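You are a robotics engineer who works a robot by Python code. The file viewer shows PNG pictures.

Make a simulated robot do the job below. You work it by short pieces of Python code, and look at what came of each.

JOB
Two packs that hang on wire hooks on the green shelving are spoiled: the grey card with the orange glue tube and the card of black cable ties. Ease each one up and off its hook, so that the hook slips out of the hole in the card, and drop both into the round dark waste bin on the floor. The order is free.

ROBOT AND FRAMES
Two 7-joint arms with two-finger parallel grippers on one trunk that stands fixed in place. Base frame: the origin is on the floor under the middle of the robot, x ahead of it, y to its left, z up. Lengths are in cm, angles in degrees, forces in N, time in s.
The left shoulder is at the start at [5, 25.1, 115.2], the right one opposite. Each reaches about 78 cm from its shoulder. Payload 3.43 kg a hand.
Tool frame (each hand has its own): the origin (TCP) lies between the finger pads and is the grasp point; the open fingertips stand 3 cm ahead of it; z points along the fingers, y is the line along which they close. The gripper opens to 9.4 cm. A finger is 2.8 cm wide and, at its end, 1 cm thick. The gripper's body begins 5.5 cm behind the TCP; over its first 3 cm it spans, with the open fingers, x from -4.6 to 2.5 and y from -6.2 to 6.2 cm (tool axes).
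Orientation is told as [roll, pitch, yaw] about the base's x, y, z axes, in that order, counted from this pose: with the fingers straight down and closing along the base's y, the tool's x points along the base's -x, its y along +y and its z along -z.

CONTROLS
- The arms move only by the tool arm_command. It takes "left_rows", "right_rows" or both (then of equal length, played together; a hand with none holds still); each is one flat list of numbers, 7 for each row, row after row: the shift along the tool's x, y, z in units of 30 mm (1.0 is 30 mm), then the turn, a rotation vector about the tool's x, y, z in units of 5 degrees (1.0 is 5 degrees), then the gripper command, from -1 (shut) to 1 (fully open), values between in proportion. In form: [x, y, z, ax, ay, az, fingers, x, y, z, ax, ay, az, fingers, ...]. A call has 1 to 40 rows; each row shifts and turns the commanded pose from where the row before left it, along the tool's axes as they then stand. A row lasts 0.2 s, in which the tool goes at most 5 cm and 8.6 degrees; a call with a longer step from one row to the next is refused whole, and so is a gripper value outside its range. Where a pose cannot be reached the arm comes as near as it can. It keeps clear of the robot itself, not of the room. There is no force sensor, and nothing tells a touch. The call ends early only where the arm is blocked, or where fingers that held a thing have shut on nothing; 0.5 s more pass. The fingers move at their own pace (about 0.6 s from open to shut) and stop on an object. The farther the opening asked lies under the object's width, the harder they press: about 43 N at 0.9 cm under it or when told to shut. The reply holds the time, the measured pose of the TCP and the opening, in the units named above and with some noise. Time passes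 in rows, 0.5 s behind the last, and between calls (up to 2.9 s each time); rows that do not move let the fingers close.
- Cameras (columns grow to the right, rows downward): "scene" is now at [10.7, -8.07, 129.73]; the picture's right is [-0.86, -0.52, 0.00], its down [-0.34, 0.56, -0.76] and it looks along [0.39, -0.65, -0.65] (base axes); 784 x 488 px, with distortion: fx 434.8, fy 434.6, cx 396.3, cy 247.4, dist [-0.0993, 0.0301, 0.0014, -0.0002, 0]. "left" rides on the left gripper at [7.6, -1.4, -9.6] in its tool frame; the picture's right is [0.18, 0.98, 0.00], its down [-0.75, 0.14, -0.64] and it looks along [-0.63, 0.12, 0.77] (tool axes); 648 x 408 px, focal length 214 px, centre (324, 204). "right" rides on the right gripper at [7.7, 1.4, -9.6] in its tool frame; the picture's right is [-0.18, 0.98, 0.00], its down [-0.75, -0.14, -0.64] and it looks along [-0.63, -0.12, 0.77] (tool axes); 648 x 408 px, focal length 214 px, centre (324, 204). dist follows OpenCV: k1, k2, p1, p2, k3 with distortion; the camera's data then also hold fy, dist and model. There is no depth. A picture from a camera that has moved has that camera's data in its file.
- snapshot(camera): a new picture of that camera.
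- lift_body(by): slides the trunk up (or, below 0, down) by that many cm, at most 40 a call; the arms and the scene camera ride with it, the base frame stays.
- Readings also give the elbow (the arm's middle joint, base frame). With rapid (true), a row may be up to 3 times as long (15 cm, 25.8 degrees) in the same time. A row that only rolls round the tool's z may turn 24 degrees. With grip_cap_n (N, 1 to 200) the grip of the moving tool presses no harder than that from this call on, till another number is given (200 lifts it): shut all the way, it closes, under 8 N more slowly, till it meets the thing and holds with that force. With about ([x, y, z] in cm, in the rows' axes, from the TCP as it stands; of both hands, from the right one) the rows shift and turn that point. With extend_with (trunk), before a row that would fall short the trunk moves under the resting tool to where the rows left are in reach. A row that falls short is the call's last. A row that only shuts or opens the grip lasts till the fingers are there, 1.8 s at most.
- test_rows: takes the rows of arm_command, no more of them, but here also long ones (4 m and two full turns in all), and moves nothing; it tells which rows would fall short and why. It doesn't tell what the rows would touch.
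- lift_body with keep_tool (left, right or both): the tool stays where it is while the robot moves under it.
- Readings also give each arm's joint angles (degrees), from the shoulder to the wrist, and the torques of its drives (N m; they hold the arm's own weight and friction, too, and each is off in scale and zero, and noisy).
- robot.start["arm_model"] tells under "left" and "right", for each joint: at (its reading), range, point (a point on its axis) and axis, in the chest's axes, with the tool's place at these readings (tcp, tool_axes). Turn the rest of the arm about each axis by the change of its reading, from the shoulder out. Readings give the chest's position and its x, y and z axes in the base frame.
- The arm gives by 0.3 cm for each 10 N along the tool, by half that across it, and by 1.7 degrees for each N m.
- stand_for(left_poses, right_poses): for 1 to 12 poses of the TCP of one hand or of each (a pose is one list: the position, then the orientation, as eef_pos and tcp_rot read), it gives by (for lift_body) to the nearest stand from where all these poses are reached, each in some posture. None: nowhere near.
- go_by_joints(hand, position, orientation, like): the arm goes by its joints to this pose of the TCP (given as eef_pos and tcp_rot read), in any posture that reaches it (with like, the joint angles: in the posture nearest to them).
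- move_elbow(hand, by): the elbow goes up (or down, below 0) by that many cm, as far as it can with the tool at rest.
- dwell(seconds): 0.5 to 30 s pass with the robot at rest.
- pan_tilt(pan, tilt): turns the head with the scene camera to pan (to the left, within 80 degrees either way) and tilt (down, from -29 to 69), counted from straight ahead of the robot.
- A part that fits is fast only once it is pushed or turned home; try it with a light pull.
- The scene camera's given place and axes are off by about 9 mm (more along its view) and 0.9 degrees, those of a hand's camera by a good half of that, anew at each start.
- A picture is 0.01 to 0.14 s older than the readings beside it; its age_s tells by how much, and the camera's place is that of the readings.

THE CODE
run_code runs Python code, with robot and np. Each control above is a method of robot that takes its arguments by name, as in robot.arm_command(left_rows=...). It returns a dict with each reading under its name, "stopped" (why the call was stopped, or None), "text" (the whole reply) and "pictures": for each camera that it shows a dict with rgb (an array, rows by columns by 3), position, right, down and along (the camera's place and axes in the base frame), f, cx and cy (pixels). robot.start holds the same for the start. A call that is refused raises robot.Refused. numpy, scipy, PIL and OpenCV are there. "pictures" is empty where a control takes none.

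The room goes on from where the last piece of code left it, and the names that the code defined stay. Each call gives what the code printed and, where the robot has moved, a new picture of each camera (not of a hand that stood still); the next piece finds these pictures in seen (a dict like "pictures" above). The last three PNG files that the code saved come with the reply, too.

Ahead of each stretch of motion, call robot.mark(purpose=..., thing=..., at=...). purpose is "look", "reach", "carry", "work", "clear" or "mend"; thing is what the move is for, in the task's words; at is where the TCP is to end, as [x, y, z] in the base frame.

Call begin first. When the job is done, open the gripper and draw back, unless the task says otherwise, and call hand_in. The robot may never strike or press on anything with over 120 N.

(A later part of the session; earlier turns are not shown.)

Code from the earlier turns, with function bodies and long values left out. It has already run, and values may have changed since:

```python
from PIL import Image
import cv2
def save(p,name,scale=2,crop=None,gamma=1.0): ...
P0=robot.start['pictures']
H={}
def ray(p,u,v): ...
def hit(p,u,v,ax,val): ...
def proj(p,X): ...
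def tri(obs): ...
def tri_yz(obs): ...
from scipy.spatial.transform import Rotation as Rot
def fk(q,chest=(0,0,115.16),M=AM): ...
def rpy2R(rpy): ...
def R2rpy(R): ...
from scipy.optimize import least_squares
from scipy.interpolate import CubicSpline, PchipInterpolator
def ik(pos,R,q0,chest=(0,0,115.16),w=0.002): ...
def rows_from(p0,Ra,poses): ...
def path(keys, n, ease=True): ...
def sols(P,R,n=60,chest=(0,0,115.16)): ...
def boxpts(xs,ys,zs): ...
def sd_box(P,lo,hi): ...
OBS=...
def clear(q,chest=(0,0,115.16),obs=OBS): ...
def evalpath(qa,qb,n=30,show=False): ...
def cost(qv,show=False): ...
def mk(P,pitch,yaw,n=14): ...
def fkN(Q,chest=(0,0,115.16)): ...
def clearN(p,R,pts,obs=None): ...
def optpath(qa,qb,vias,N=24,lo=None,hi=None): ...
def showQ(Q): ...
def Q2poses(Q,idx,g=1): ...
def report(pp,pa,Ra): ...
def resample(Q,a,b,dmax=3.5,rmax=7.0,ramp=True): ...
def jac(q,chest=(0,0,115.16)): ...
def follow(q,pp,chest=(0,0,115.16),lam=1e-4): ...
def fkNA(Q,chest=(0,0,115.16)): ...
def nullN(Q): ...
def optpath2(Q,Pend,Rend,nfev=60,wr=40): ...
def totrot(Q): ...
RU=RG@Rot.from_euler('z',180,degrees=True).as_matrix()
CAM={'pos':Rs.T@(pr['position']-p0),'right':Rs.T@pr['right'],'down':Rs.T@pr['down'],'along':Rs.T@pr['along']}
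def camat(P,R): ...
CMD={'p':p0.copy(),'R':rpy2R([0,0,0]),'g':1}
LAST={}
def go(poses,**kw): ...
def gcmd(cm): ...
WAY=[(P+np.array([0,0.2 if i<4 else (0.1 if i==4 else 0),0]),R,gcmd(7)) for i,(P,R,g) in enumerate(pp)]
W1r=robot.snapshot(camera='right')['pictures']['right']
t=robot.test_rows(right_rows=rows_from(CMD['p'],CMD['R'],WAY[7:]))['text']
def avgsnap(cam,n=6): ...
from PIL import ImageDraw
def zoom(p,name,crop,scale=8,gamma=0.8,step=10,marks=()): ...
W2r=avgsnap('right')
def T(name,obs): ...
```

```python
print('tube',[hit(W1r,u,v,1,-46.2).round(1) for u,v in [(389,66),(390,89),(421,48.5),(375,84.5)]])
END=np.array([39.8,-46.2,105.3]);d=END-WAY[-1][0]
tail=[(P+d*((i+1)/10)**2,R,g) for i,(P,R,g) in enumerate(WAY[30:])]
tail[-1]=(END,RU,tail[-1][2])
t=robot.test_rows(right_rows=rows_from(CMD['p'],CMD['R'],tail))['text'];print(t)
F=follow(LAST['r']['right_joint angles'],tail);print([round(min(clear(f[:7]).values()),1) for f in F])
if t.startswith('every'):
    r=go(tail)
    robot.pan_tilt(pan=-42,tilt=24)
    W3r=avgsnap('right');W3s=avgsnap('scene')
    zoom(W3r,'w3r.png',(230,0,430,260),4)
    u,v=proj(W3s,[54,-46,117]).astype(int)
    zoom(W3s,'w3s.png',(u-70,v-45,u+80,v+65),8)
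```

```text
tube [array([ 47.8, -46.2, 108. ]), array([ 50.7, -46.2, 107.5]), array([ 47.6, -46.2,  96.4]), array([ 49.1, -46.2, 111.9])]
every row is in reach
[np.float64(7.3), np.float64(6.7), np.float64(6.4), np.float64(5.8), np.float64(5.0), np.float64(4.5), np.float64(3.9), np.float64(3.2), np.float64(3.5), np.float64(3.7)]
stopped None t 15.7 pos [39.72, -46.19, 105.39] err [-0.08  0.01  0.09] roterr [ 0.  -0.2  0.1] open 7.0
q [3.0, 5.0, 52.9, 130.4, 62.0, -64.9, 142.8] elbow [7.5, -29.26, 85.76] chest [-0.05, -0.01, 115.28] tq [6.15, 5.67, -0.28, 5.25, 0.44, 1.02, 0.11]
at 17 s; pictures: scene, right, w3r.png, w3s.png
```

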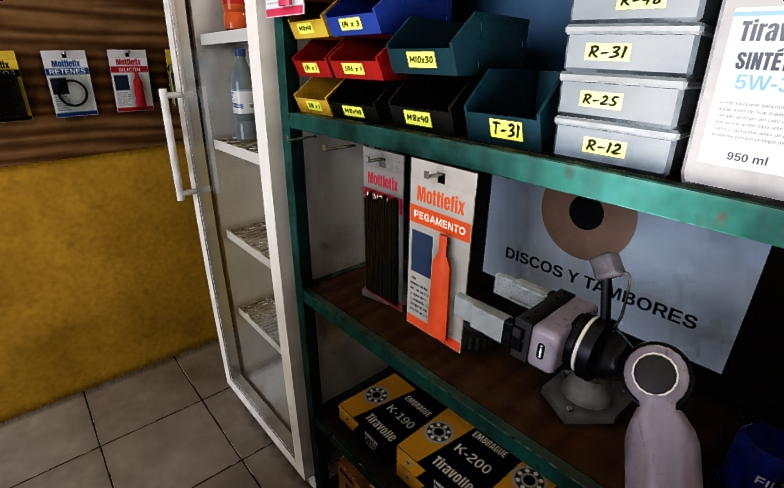

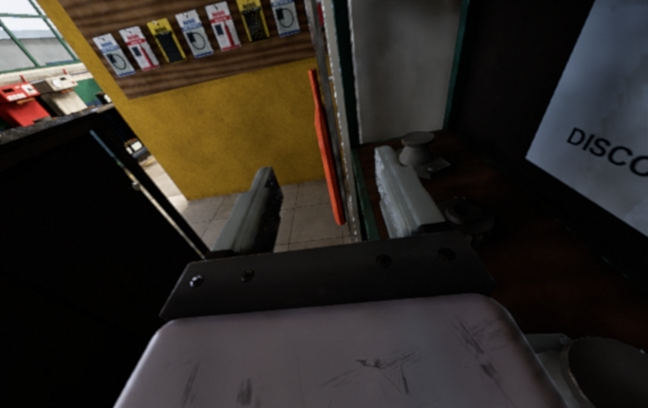

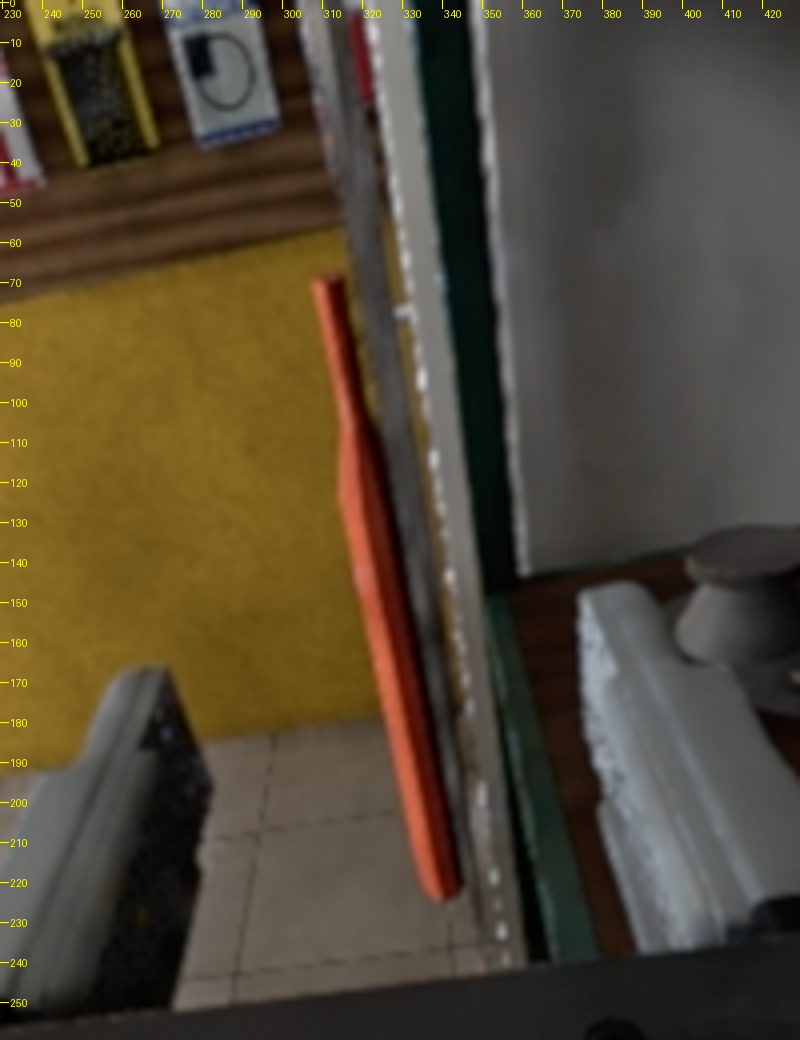

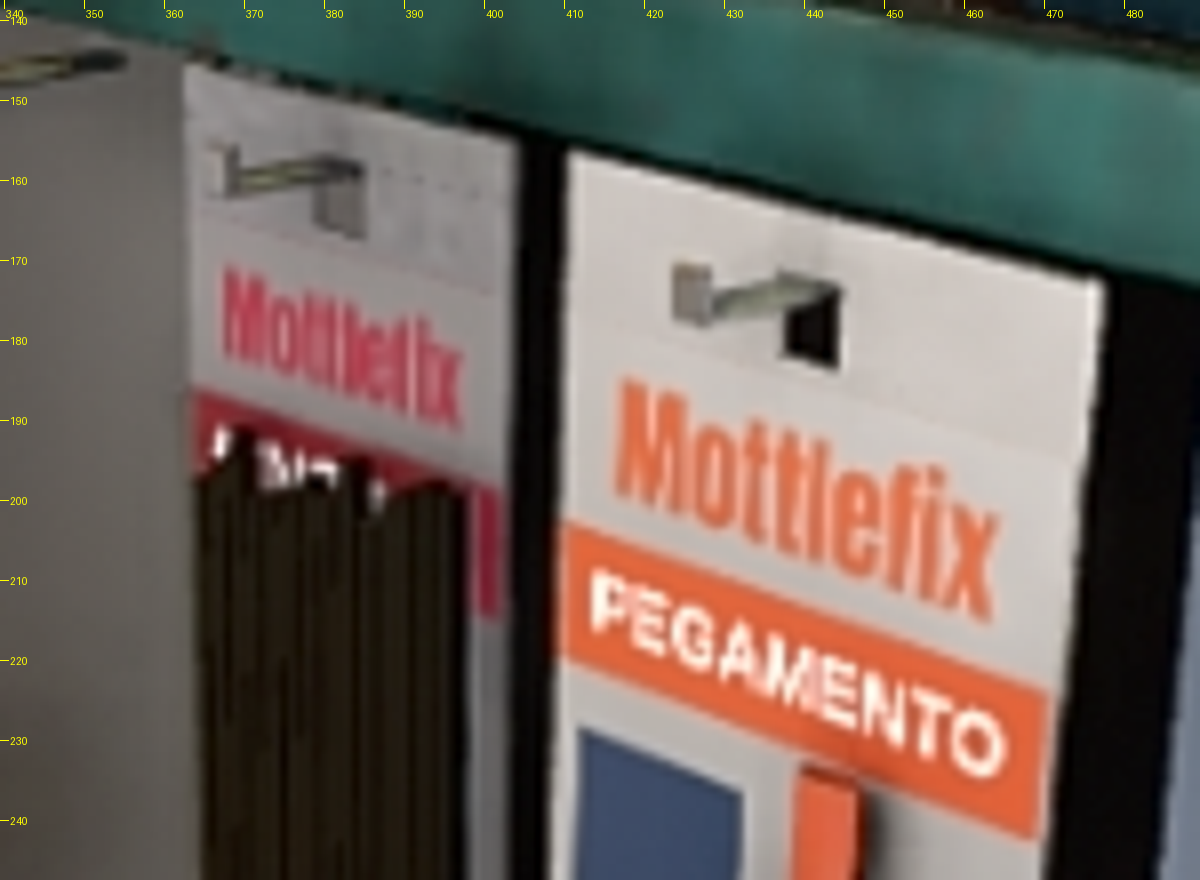

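```python
r=robot.snapshot(camera='right');print(r['right_eef_pos'],r['right_tcp_rot'])
xt=r['right_eef_pos'][0]+3
print('fingers',hit(W3r,271,166,0,xt),hit(W3r,282.5,195,0,xt),hit(W3r,374.5,147.5,0,xt),hit(W3r,375,178,0,xt))
for u,v in [(319,10),(327,80),(338,160),(349,235)]: print('card back edge',hit(W3r,u,v,0,45.5))
for u,v in [(314,125),(321,160),(334.5,220)]: print('tube front',hit(W3r,u,v,0,49.1))
for u,v in [(327,125),(333,160),(344,220)]: print('tube back',hit(W3r,u,v,0,49.1))
T('tube top',[(W3r,311.5,68.5),(W1r,376,84.5)])
T('tube top',[(W3r,311.5,68.5),(W1r,376,84.5),(W3s,443.3,233.5)])
print('scene reproj: top near',proj(W3s,[45.36,-46.95,120.24]),(477.3,172.5),'top far',proj(W3s,[56.25,-46.85,120.29]),(410.5,156))
for n,u,v in [('hole TL',437,171.5),('hole TR',444.5,173.3),('hole BL',437,181.5),('hole BR',444.3,183.8)]: print(n,hit(W3s,u,v,1,-46.85))
xh=hit(W3s,440.8,172.5,1,-46.85)[0]
for n,u,v in [('tip top',425.4,170.7),('tip bot',425.4,177.8)]: print(n,hit(W3s,u,v,0,xh))
zoom(W3s,'z.png',(415,160,455,192),28,step=5)
zoom(H['a'],'z2.png',(40,222,90,252),24,step=5)
zoom(W3s,'z3.png',(350,130,680,400),4,step=20)
```

```text
Traceback (most recent call last):
  File "code27", line 2, in <module>
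    r=robot.snapshot(camera='right');print(r['right_eef_pos'],r['right_tcp_rot'])
                                           ~^^^^^^^^^^^^^^^^^
KeyError: 'right_eef_pos'
at 17 s; pictures: none, as the robot has not moved
```

```python
def tcp_of(p):
    R=np.c_[p['right'],p['down'],p['along']]@np.c_[CAM['right'],CAM['down'],CAM['along']].T
    return p['position']-R@CAM['pos'],R
print(tcp_of(W3r)[0])
xt=tcp_of(W3r)[0][0]+3
print('fingers',hit(W3r,271,166,0,xt),hit(W3r,282.5,195,0,xt),hit(W3r,374.5,147.5,0,xt),hit(W3r,375,178,0,xt))
for u,v in [(319,10),(327,80),(338,160),(349,235)]: print('card back edge',hit(W3r,u,v,0,45.5))
for u,v in [(314,125),(321,160),(334.5,220)]: print('tube front',hit(W3r,u,v,0,49.1))
for u,v in [(327,125),(333,160),(344,220)]: print('tube back',hit(W3r,u,v,0,49.1))
T('tube top',[(W3r,311.5,68.5),(W1r,376,84.5)])
T('tube top',[(W3r,311.5,68.5),(W1r,376,84.5),(W3s,443.3,233.5)])
print('scene reproj: top near',proj(W3s,[45.36,-46.95,120.24]),(477.3,172.5),'top far',proj(W3s,[56.25,-46.85,120.29]),(410.5,156))
for n,u,v in [('hole TL',437,171.5),('hole TR',444.5,173.3),('hole BL',437,181.5),('hole BR',444.3,183.8)]: print(n,hit(W3s,u,v,1,-46.85))
xh=hit(W3s,440.8,172.5,1,-46.85)[0]
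for n,u,v in [('tip top',425.4,170.7),('tip bot',425.4,177.8)]: print(n,hit(W3s,u,v,0,xh))
zoom(W3s,'z.png',(415,160,455,192),28,step=5)
zoom(H['a'],'z2.png',(40,222,90,252),24,step=5)
zoom(W3s,'z3.png',(350,130,680,400),4,step=20)
```

```text
[ 40.01 -46.26 105.49]
fingers [ 43.01 -42.66 106.51] [ 43.01 -42.67 103.96] [ 43.01 -49.67 106.56] [ 43.01 -49.62 104.21]
card back edge [ 45.5  -47.45 113.77]
card back edge [ 45.5  -47.29 110.46]
card back edge [ 45.5  -47.17 104.76]
card back edge [ 45.5  -47.04  95.75]
tube front [ 49.1  -45.48 106.62]
tube front [ 49.1  -45.42 103.13]
tube front [ 49.1  -45.46  94.76]
tube back [ 49.1 -46.6 106.4]
tube back [ 49.1  -46.58 102.91]
tube back [ 49.1  -46.61  94.55]
tube top [ 49.29 -46.36 110.89] [0.2 0.2]
tube top [ 48.93 -46.52 111.04] [0.37 0.37 0.49]
scene reproj: top near [467.34 170.14] (477.3, 172.5) top far [403.94 155.21] (410.5, 156)
hole TL [ 50.11 -46.85 119.19]
hole TR [ 48.84 -46.85 119.2 ]
hole BL [ 50.05 -46.85 117.9 ]
hole BR [ 48.8  -46.85 117.86]
tip top [ 49.46 -44.07 119.87]
tip bot [ 49.46 -44.1  118.98]
at 17 s; pictures: z.png, z2.png, z3.png
```

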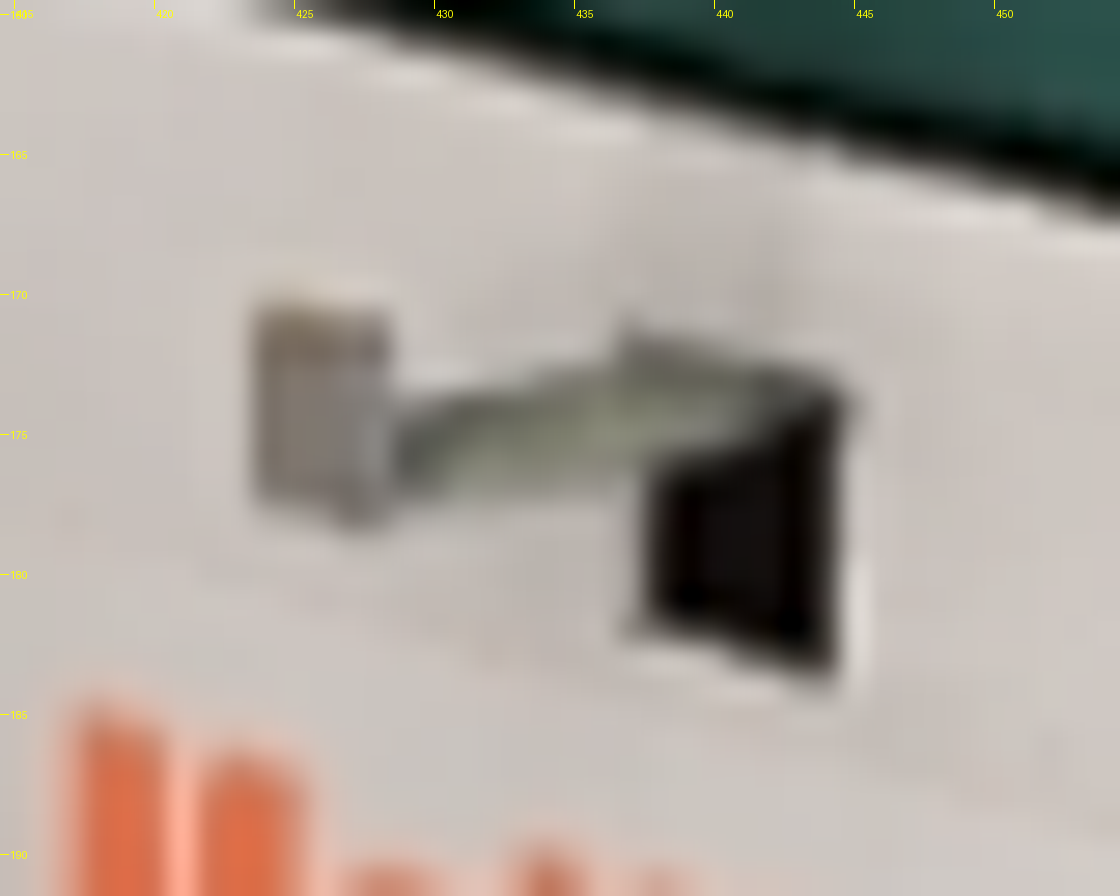

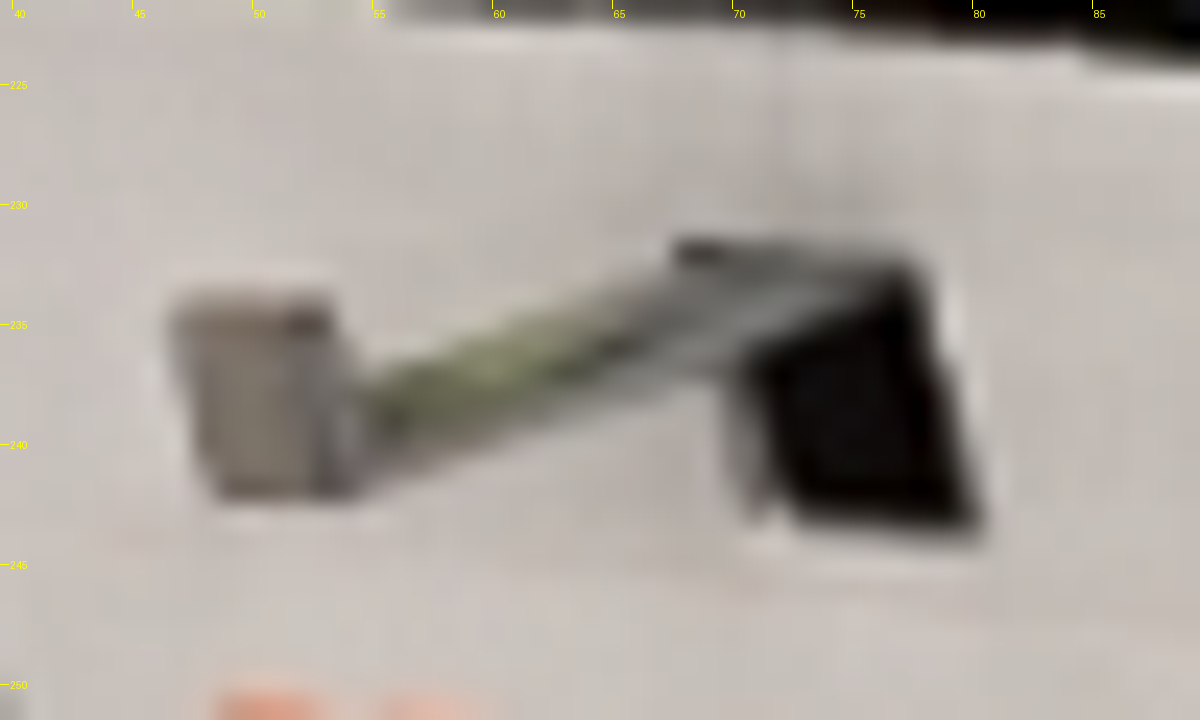

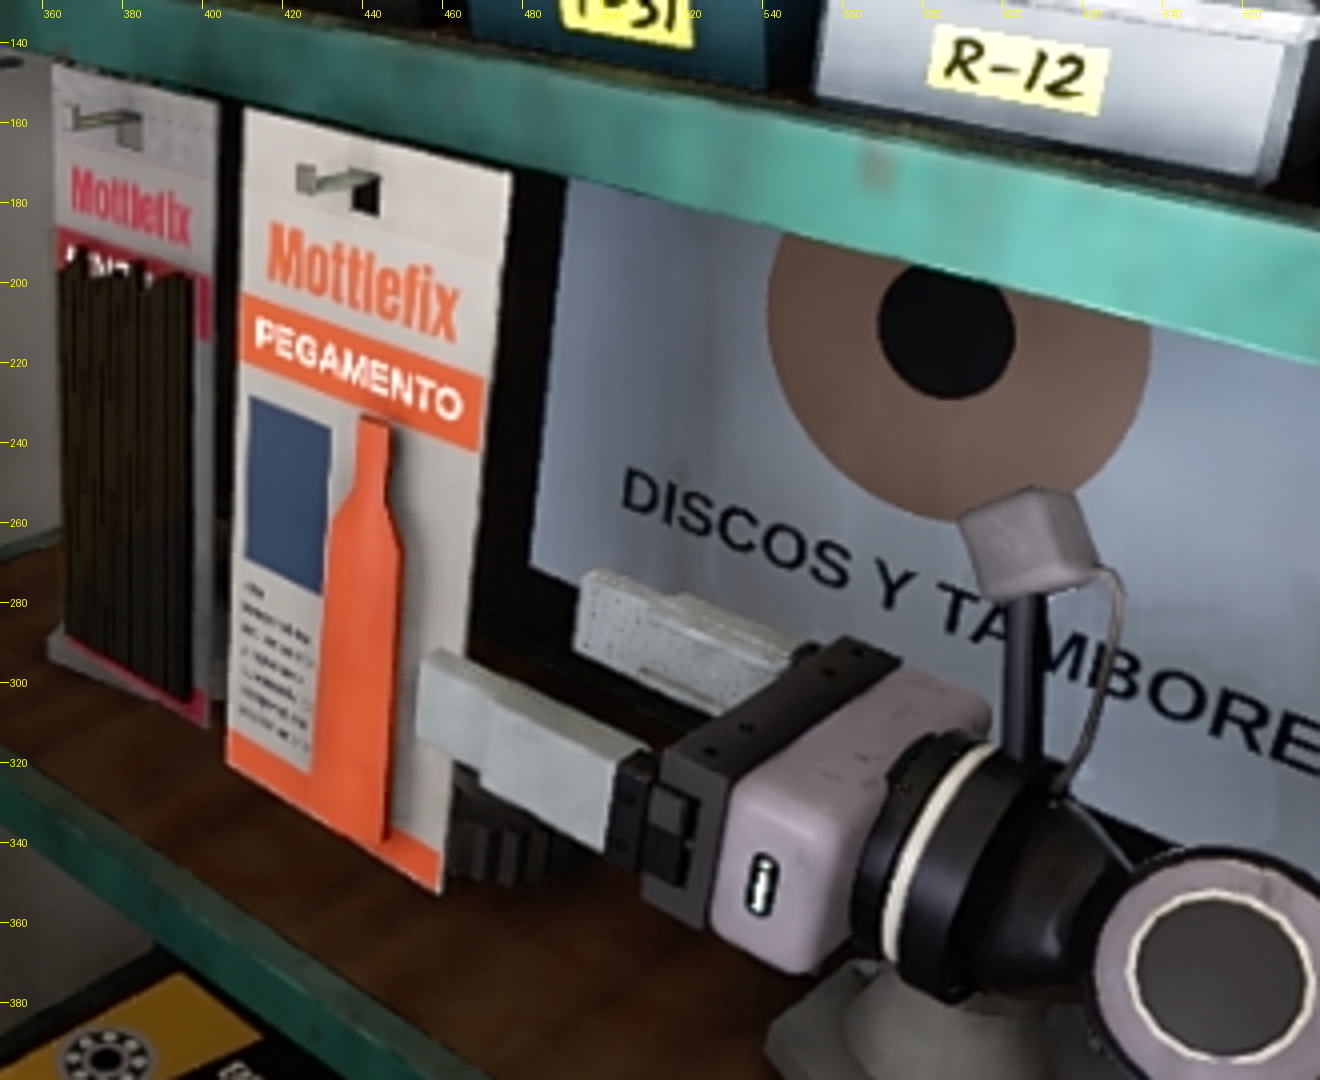

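```python
def line(P1,n,g1=None,R1=None,P0_=None,R0_=None,g0=None,ease=True):
    Pa=CMD['p'] if P0_ is None else np.array(P0_,float);Ra=CMD['R'] if R0_ is None else R0_;ga=CMD['g'] if g0 is None else g0
    R1=Ra if R1 is None else R1;g1=ga if g1 is None else g1
    rv=Rot.from_matrix(R1@Ra.T).as_rotvec();out=[]
    for i in range(1,n+1):
        s=i/n
        if ease: s=3*s*s-2*s**3
        out.append((Pa+(np.array(P1)-Pa)*s,Rot.from_rotvec(rv*s).as_matrix()@Ra,ga+(g1-ga)*s))
    return out
G1=np.array([48.7,-46.35,105.0])
robot.mark(purpose='reach',thing='grey card with the orange glue tube',at=list(G1))
r=go(line(G1,6,g1=gcmd(4.2))+[(G1,RU,-1)]*2,grip_cap_n=20)
W4r=avgsnap('right',3);W4s=avgsnap('scene')
zoom(W4s,'z.png',(415,160,455,192),28,step=5)
zoom(W4s,'z3.png',(350,130,680,400),3,step=20)
```

```text
stopped None t 20.4 pos [48.66, -46.45, 105.13] err [-0.04 -0.1   0.13] roterr [-0.1  0.2 -0.2] open 2.19
q [14.8, 7.2, 41.8, 116.8, 50.6, -59.4, 141.7] elbow [14.07, -30.22, 87.44] chest [-0.04, -0.02, 115.28] tq [10.17, 6.04, -0.87, 4.99, 0.64, 1.13, 0.04]
at 20 s; pictures: scene, right, z.png, z3.png
```

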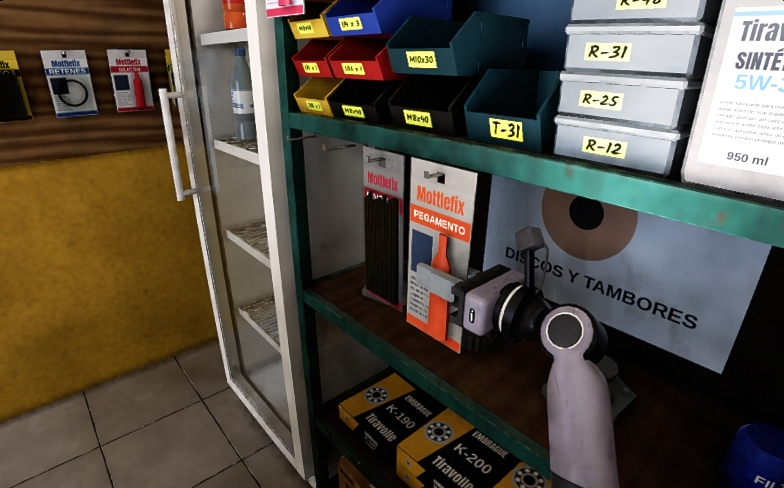

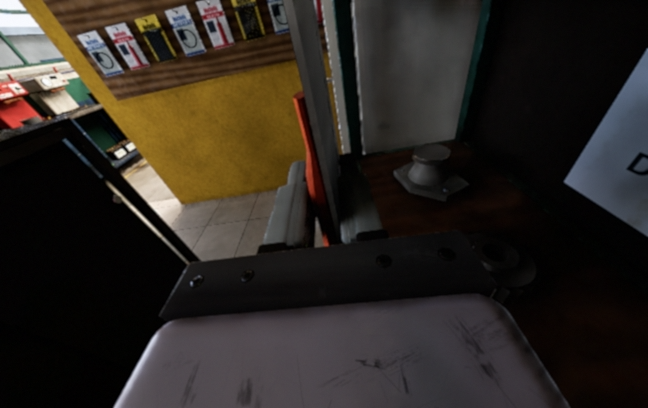

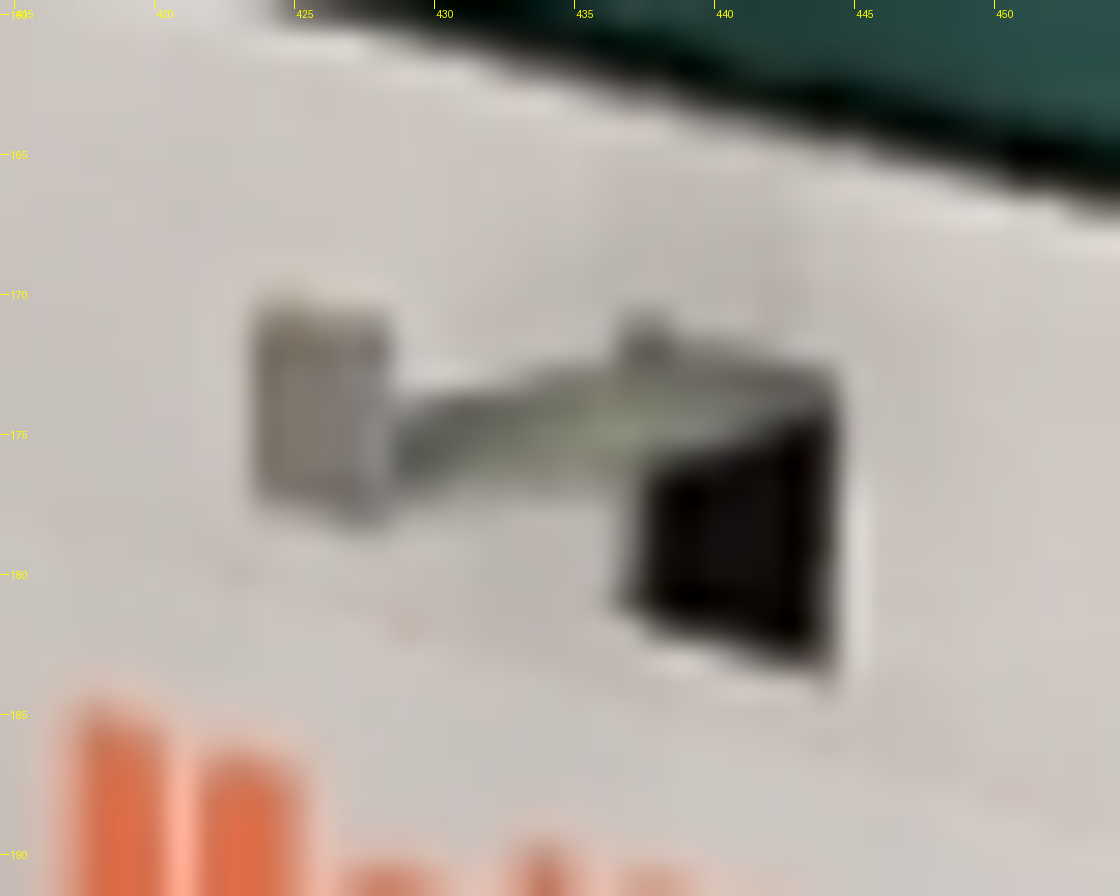

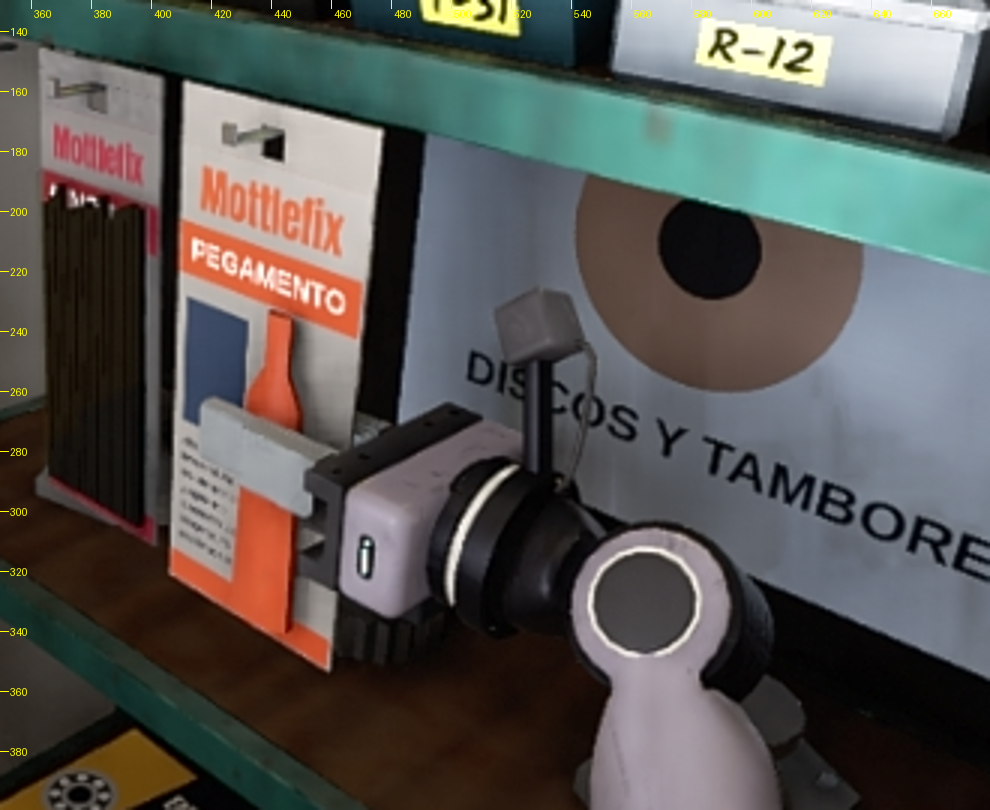

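```python
robot.mark(purpose='work',thing='grey card with the orange glue tube: ease it up and off its hook',at=list(G1+[0,6,0.9]))
r=go([(G1+[0,dy,dz],RU,-1) for dy,dz in [(0,0.2),(0.1,0.45),(0.5,0.65),(1.1,0.75),(1.6,0.8),(1.8,0.8)]])
W5s=avgsnap('scene')
zoom(W5s,'z.png',(415,160,455,192),28,step=5)
def track(pa,pb,box,search=30):
    a=cv2.cvtColor(pa['rgb'],cv2.COLOR_RGB2GRAY);b=cv2.cvtColor(pb['rgb'],cv2.COLOR_RGB2GRAY);k=8
    t=cv2.resize(a[box[1]:box[3],box[0]:box[2]],None,fx=k,fy=k,interpolation=cv2.INTER_CUBIC)
    s=cv2.resize(b[box[1]-search:box[3]+search,box[0]-search:box[2]+search],None,fx=k,fy=k,interpolation=cv2.INTER_CUBIC)
    m=cv2.matchTemplate(s,t,cv2.TM_CCOEFF_NORMED);_,mx,_,l=cv2.minMaxLoc(m)
    return np.array(l)/k-search,mx
d,m=track(W3s,W5s,(418,188,462,222));X=hit(W3s,440,205,1,-46.85);print(d,m,hit(W3s,440+d[0],205+d[1],0,X[0])-X)
print('background',track(W3s,W5s,(570,130,640,170)))
```

```text
stopped None t 22.0 pos [48.69, -44.54, 105.88] err [-0.01  0.01  0.08] roterr [-0.2  0.1 -0.2] open 2.17
q [15.1, 5.1, 39.9, 120.0, 47.1, -60.1, 143.9] elbow [14.27, -28.89, 86.95] chest [-0.04, -0.02, 115.28] tq [10.2, 5.41, -1.07, 5.34, 0.55, 1.16, 0.1]
[-9.62 -2.25] 0.9489843249320984 [0.   1.82 0.7 ]
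background (array([ 0.12, -0.12]), 0.9958290457725525)
at 22 s; pictures: scene, right, z.png
```

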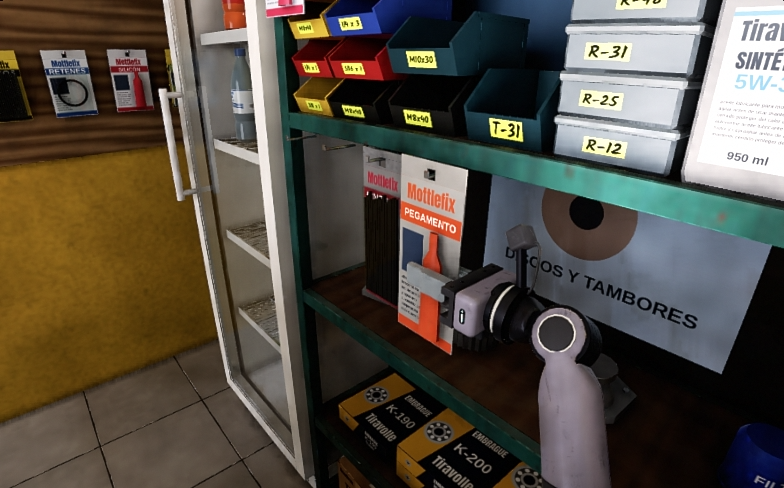

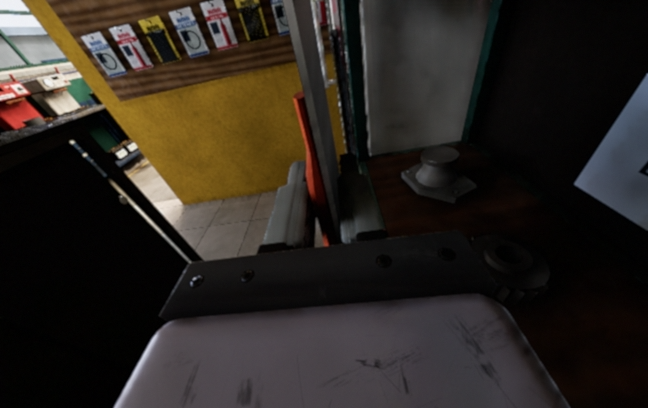

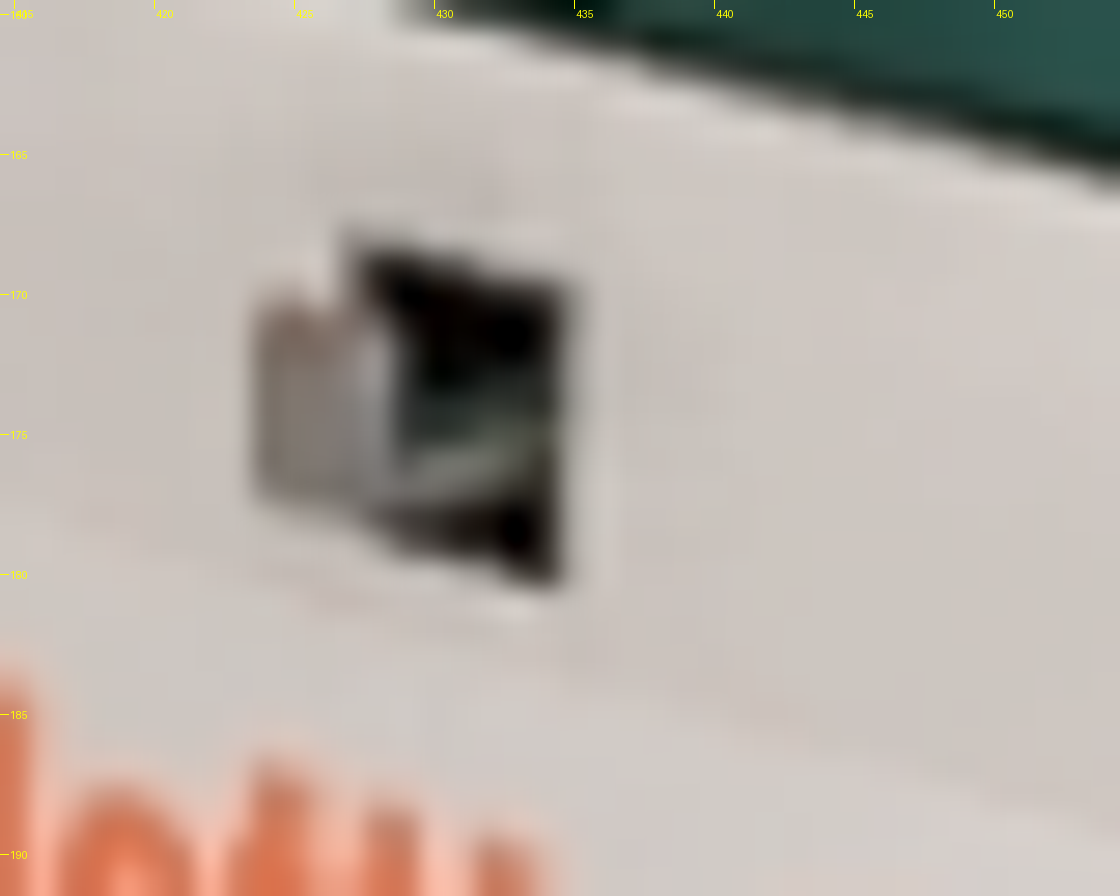

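```python
r=go([(G1+[0,dy,dz],RU,-1) for dy,dz in [(1.9,0.93),(2.2,0.98),(2.6,0.98),(3.0,0.98),(3.4,0.98),(3.8,0.98)]])
W6s=avgsnap('scene')
zoom(W6s,'z.png',(400,150,455,192),20,step=5)
d,m=track(W3s,W6s,(418,188,462,222));X=hit(W3s,440,205,1,-46.85);print(d,m,hit(W3s,440+d[0],205+d[1],0,X[0])-X)
```

```text
stopped None t 23.5 pos [48.84, -42.58, 105.92] err [ 0.14 -0.03 -0.06] roterr [-0.1  0.1  0. ] open 2.17
q [14.8, 2.4, 37.8, 122.6, 43.7, -60.1, 145.2] elbow [14.07, -27.55, 87.0] chest [-0.04, -0.02, 115.28] tq [10.4, 4.73, -1.21, 5.25, 0.53, 1.24, 0.1]
[-20.62  -0.38] 0.9021037220954895 [0.   3.77 0.89]
at 24 s; pictures: scene, right, z.png
```

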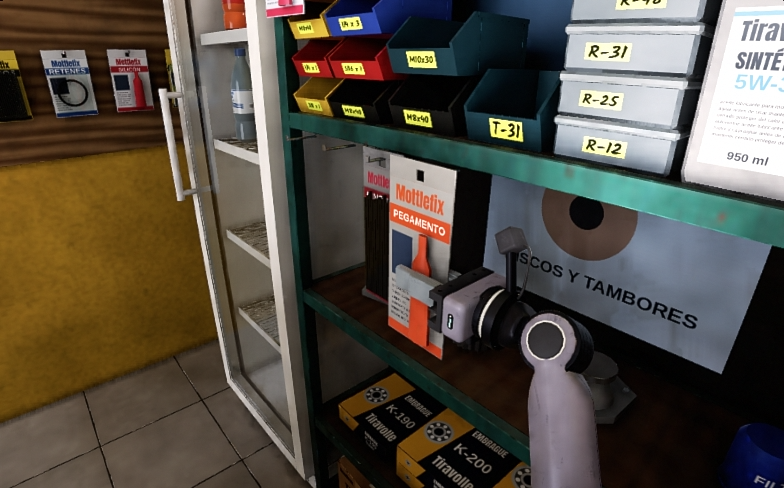

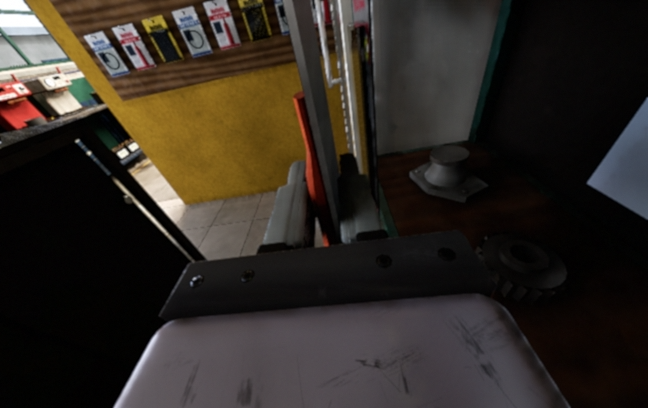

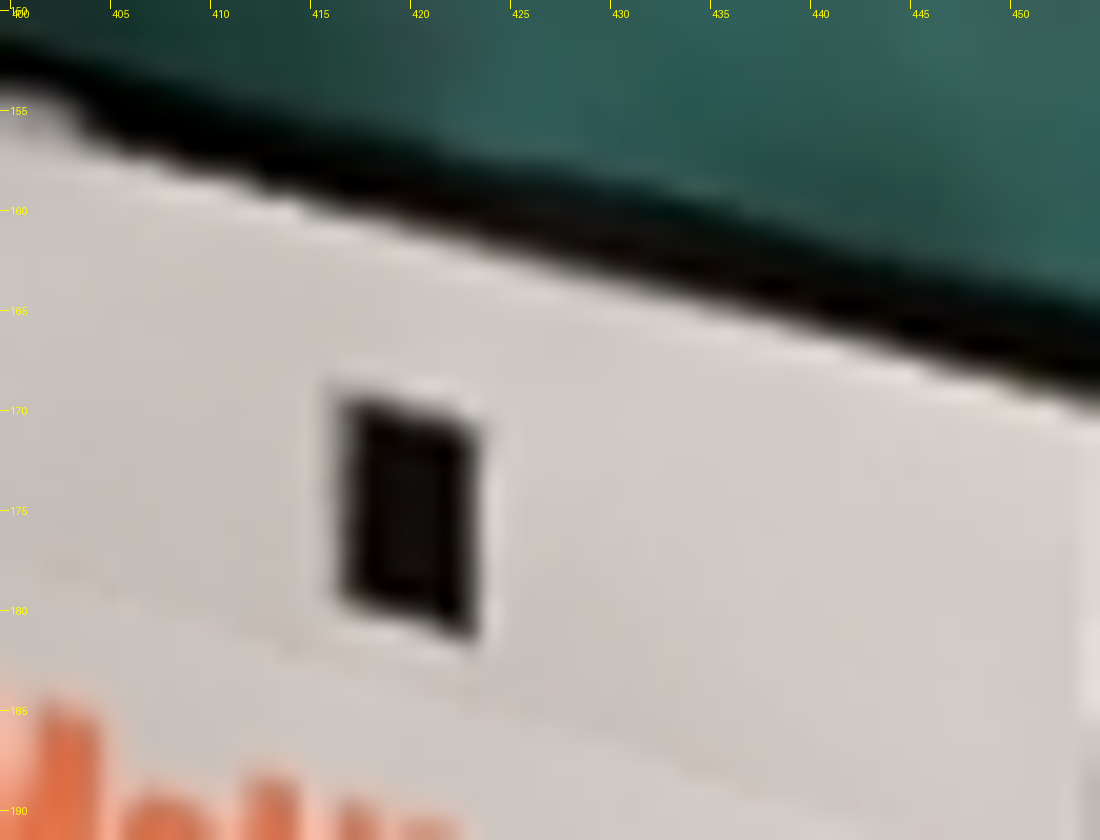

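```python
zoom(P0['right'],'z.png',(320,5,415,105),9,gamma=0.5)
zoom(H['c'],'z2.png',(420,325,550,440),8,gamma=0.5)
zoom(W2r,'z3.png',(0,220,200,360),6,gamma=0.6)
```

```text
at 24 s; pictures: z.png, z2.png, z3.png
```

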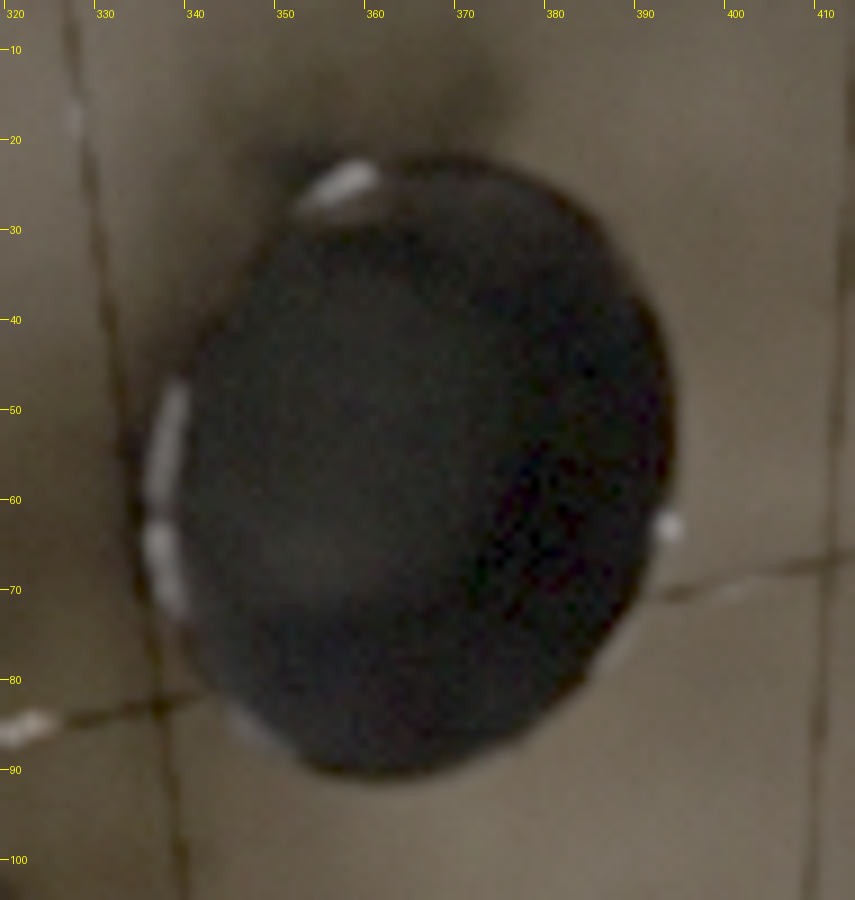

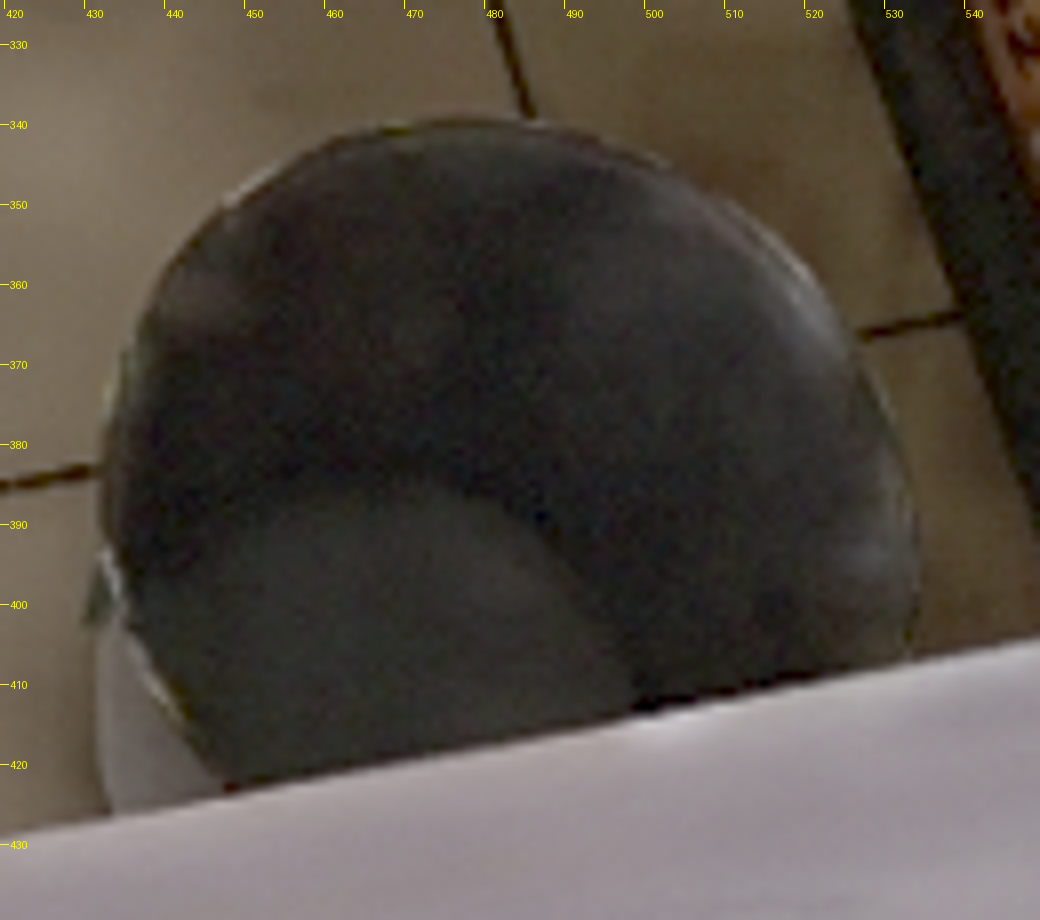

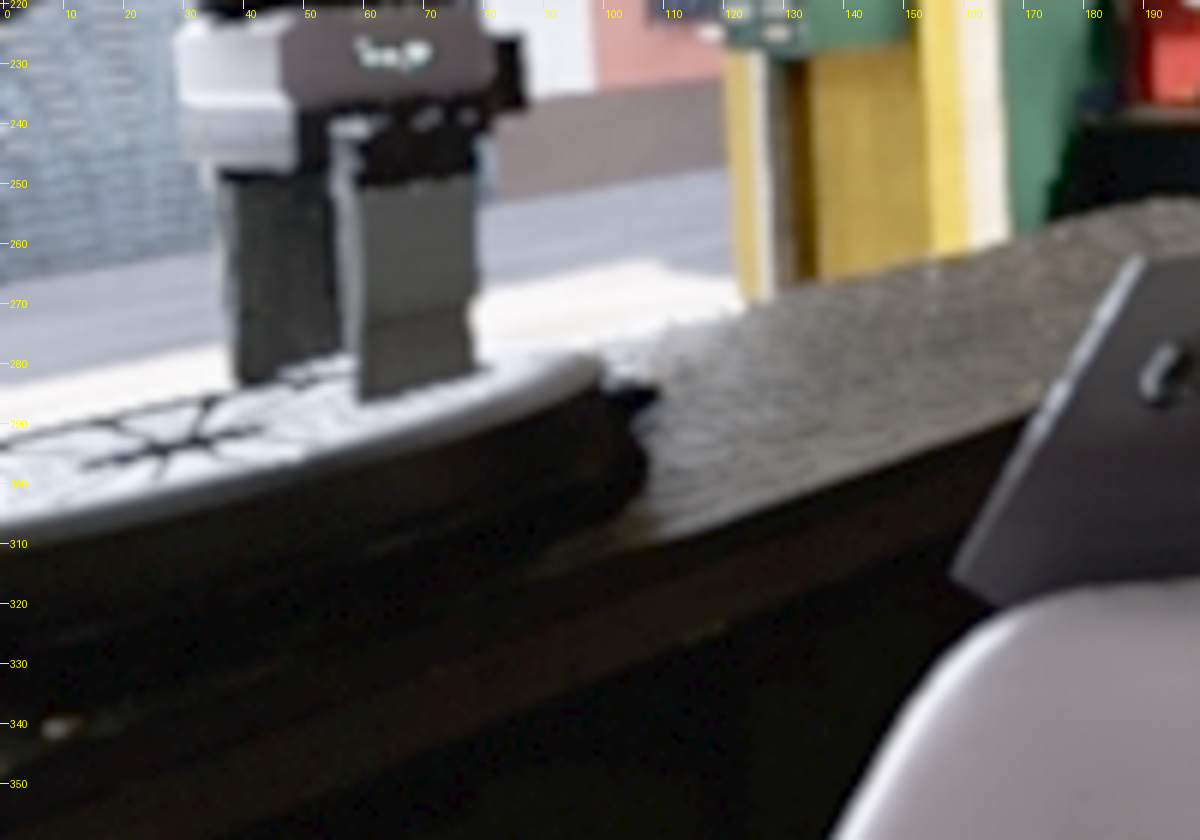

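```python
T('clutch centre',[(W2r,28,293.5),(P0['left'],451,168)])
rim=[(P0['right'],[(369,21.8),(384,27.5),(393,42),(394.3,58),(388,76),(376,87),(362,91),(348,86),(338,70),(337,55),(345,37),(357,24.5)]),
     (H['c'],[(447,421),(437,407),(432,388),(436,367),(448,350),(465,341),(485,339.5),(505,347),(520,360),(530,378),(534,397)]),
     (P0['left'],[(113,2),(124,16),(140,25),(158,27),(170,21),(177,6)])]
def fitrim(rim,x0=(41,-27,28,12)):
    def f(x): return np.array([np.linalg.norm(hit(p,u,v,2,x[2])[:2]-x[:2])-x[3] for p,L in rim for u,v in L])
    s=least_squares(f,x0);return s.x,np.abs(s.fun).max()
print(fitrim(rim),fitrim(rim[:2]))
def Rp(th,yaw=0): return Rot.from_euler('yz',[th,yaw],degrees=True).as_matrix()@RU
def curve(keys,n):
    t=np.array([k[0] for k in keys],float);V=np.array([[*k[1],k[2],k[3]] for k in keys],float);I=PchipInterpolator(t,V)
    s=np.arange(1,n+1)/n;s=0.25*s+0.75*(3*s*s-2*s**3)
    return [(v[:3],Rp(v[3]),float(np.clip(v[4],-1,1))) for v in I(s)]
for th,P in [(0,[39,-27,61.5]),(0,[39,-27,60]),(10,[38.5,-27,58]),(10,[38.5,-27,57])]:
    C=curve([(0,CMD['p'],0,-1),(0.14,[48.5,-35,103.5],0,-1),(0.45,[45,-28.5,87],th*0.4,-1),(1,P,th,-1)],20)
    F=follow(LAST['r']['right_joint angles'],C)
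    print(th,P,robot.test_rows(right_rows=rows_from(CMD['p'],CMD['R'],C))['text'])
    print(F[[3,6,9,12,15,19]].round(0),min(min(clear(f[:7]).values()) for f in F[3:]))
```

```text
clutch centre [ 47.96  46.96 112.42] [0.01 0.01]
(array([ 41.52, -27.08,  26.76,  11.71]), np.float64(1.4638893913817075)) (array([ 41.77, -27.03,  24.78,  11.88]), np.float64(0.7982704398957168))
0 [39, -27, 61.5] every row is in reach
[[  9.  -9.  30. 129.  35. -55. 144.   0.]
 [ -5. -16.  22. 125.  41. -37. 132.   0.]
 [-20.   7.   1. 110.  73.   1. 114.   0.]
 [-16.  24. -22.  90.  62.  32. 140.   0.]
 [ -9.  22. -33.  68.  53.  47. 154.   0.]
 [ -1.  16. -39.  44.  48.  58. 165.   0.]] 2.882944480070371
0 [39, -27, 60] every row is in reach
[[  9.  -9.  30. 129.  35. -55. 144.   0.]
 [ -5. -16.  22. 125.  41. -37. 132.   0.]
 [-20.   7.   1. 110.  73.   2. 114.   0.]
 [-15.  24. -23.  88.  61.  33. 141.   0.]
 [ -7.  21. -34.  64.  52.  48. 156.   0.]
 [  3.  13. -41.  34.  46.  62. 169.   0.]] 2.882944480070371
10 [38.5, -27, 58] every row is in reach
[[  9.  -9.  30. 129.  35. -55. 144.   0.]
 [ -4. -17.  22. 126.  38. -40. 133.   0.]
 [-19.  -8.  12. 112.  59. -15. 118.   0.]
 [-18.  20. -16.  93.  67.  21. 131.   0.]
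 [-10.  21. -30.  70.  58.  37. 149.   0.]
 [ -1.  16. -39.  43.  51.  49. 163.   0.]] 2.882944480070371
10 [38.5, -27, 57] every row is in reach
[[  9.  -9.  30. 129.  35. -55. 144.   0.]
 [ -4. -17.  22. 126.  38. -40. 133.   0.]
 [-19.  -7.  12. 112.  59. -15. 118.   0.]
 [-18.  20. -17.  92.  67.  22. 131.   0.]
 [ -9.  21. -31.  67.  57.  38. 150.   0.]
 [  1.  14. -41.  37.  50.  52. 166.   0.]] 2.882944480070371
at 24 s; pictures: scene
```

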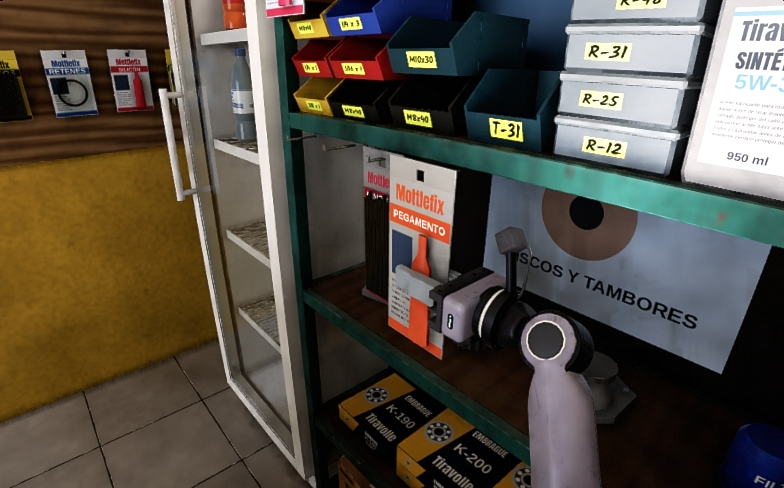

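```python
OBS['cards']=((57,-47.5,94),(66.5,-44.8,120.5));OBS['hook1']=((50,-50,118.8),(51.5,-43.8,120));OBS['hook2']=((61,-50,118.8),(63,-43.5,120));OBS['sil2']=((79,-47.5,139),(95,-43,161))
qn=LAST['r']['right_joint angles']
for ya,yb,xb,thb in [(-35,-28.5,45,4),(-37,-33,46,4),(-38,-35,47,0),(-37,-33,46,12),(-37,-31,48,0),(-36,-30,48,8),(-38,-35,46,10)]:
    C=curve([(0,CMD['p'],0,-1),(0.14,[48.5,ya,102.5],0,-1),(0.45,[xb,yb,87],thb,-1),(1,[39,-27,59],8,-1)],20)
    F=follow(qn,C);c=[clear(f[:7]) for f in F[2:]]
    print(ya,yb,xb,thb,'j2',F[:,1].min().round(),F[:,1].max().round(),'end',F[-1].round(0),'maxstep',np.abs(np.diff(F[:,:7],axis=0)).max().round(),{k:round(float(min(x[k] for x in c)),1) for k in ('lower','sil','cards')})
```

```text
-35 -28.5 45 4 j2 -17.0 23.0 end [ -1.  16. -39.  45.  51.  50. 163.   0.] maxstep 17.0 {'lower': 9.0, 'sil': 5.5, 'cards': 5.6}
-37 -33 46 4 j2 -17.0 1.0 end [ -0. -13.  43.  45. 123. -52.  23.   0.] maxstep 19.0 {'lower': 10.3, 'sil': 13.9, 'cards': 5.4}
-38 -35 47 0 j2 -17.0 1.0 end [  1. -14.  46.  45. 120. -53.  24.   0.] maxstep 15.0 {'lower': 8.3, 'sil': 13.9, 'cards': 5.4}
-37 -33 46 12 j2 -16.0 1.0 end [ -0. -13.  42.  45. 125. -51.  22.   0.] maxstep 26.0 {'lower': 10.3, 'sil': 13.9, 'cards': 5.4}
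-37 -31 48 0 j2 -18.0 1.0 end [ -0. -13.  42.  45. 125. -51.  22.   0.] maxstep 26.0 {'lower': 11.9, 'sil': 13.9, 'cards': 5.4}
-36 -30 48 8 j2 -16.0 23.0 end [ -1.  17. -41.  45.  53.  51. 162.   0.] maxstep 18.0 {'lower': 9.1, 'sil': 5.6, 'cards': 5.5}
-38 -35 46 10 j2 -17.0 1.0 end [  0. -14.  45.  45. 122. -52.  23.   0.] maxstep 19.0 {'lower': 8.3, 'sil': 13.9, 'cards': 5.4}
at 24 s; pictures: none, as the robot has not moved
```

```python
D1=np.array([39.2,-27,59.])
robot.mark(purpose='carry',thing='grey card with the orange glue tube to the waste bin',at=list(D1))
robot.pan_tilt(pan=-28,tilt=64)
B0=avgsnap('scene',4)
C=curve([(0,CMD['p'],0,-1),(0.14,[48.5,-35,103.5],0,-1),(0.45,[45,-28.5,87],3,-1),(1,D1,6,-1)],22)
t=robot.test_rows(right_rows=rows_from(CMD['p'],CMD['R'],C))['text'];print(t)
if t.startswith('every'): r=go(C[:15])
B1=avgsnap('scene',4)
th=np.linspace(0,2*np.pi,17)
ring=[[41.5+11.7*np.cos(a),-27.1+11.7*np.sin(a),26.5] for a in th]
zoom(B0,'z.png',(200,100,600,450),3,gamma=0.5,step=20,marks=ring)
```

```text
every row is in reach
stopped None t 28.8 pos [41.72, -27.55, 72.09] err [-0.15 -0.2   0.09] roterr [-0.2  0.   0. ] open 2.17
q [-18.3, 14.1, -11.2, 86.7, 41.5, 21.8, 151.6] elbow [-1.86, -31.87, 87.29] chest [-0.04, -0.01, 115.25] tq [4.21, 1.68, 0.76, 5.96, -0.23, 1.19, 0.06]
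at 29 s; pictures: scene, right, z.png
```

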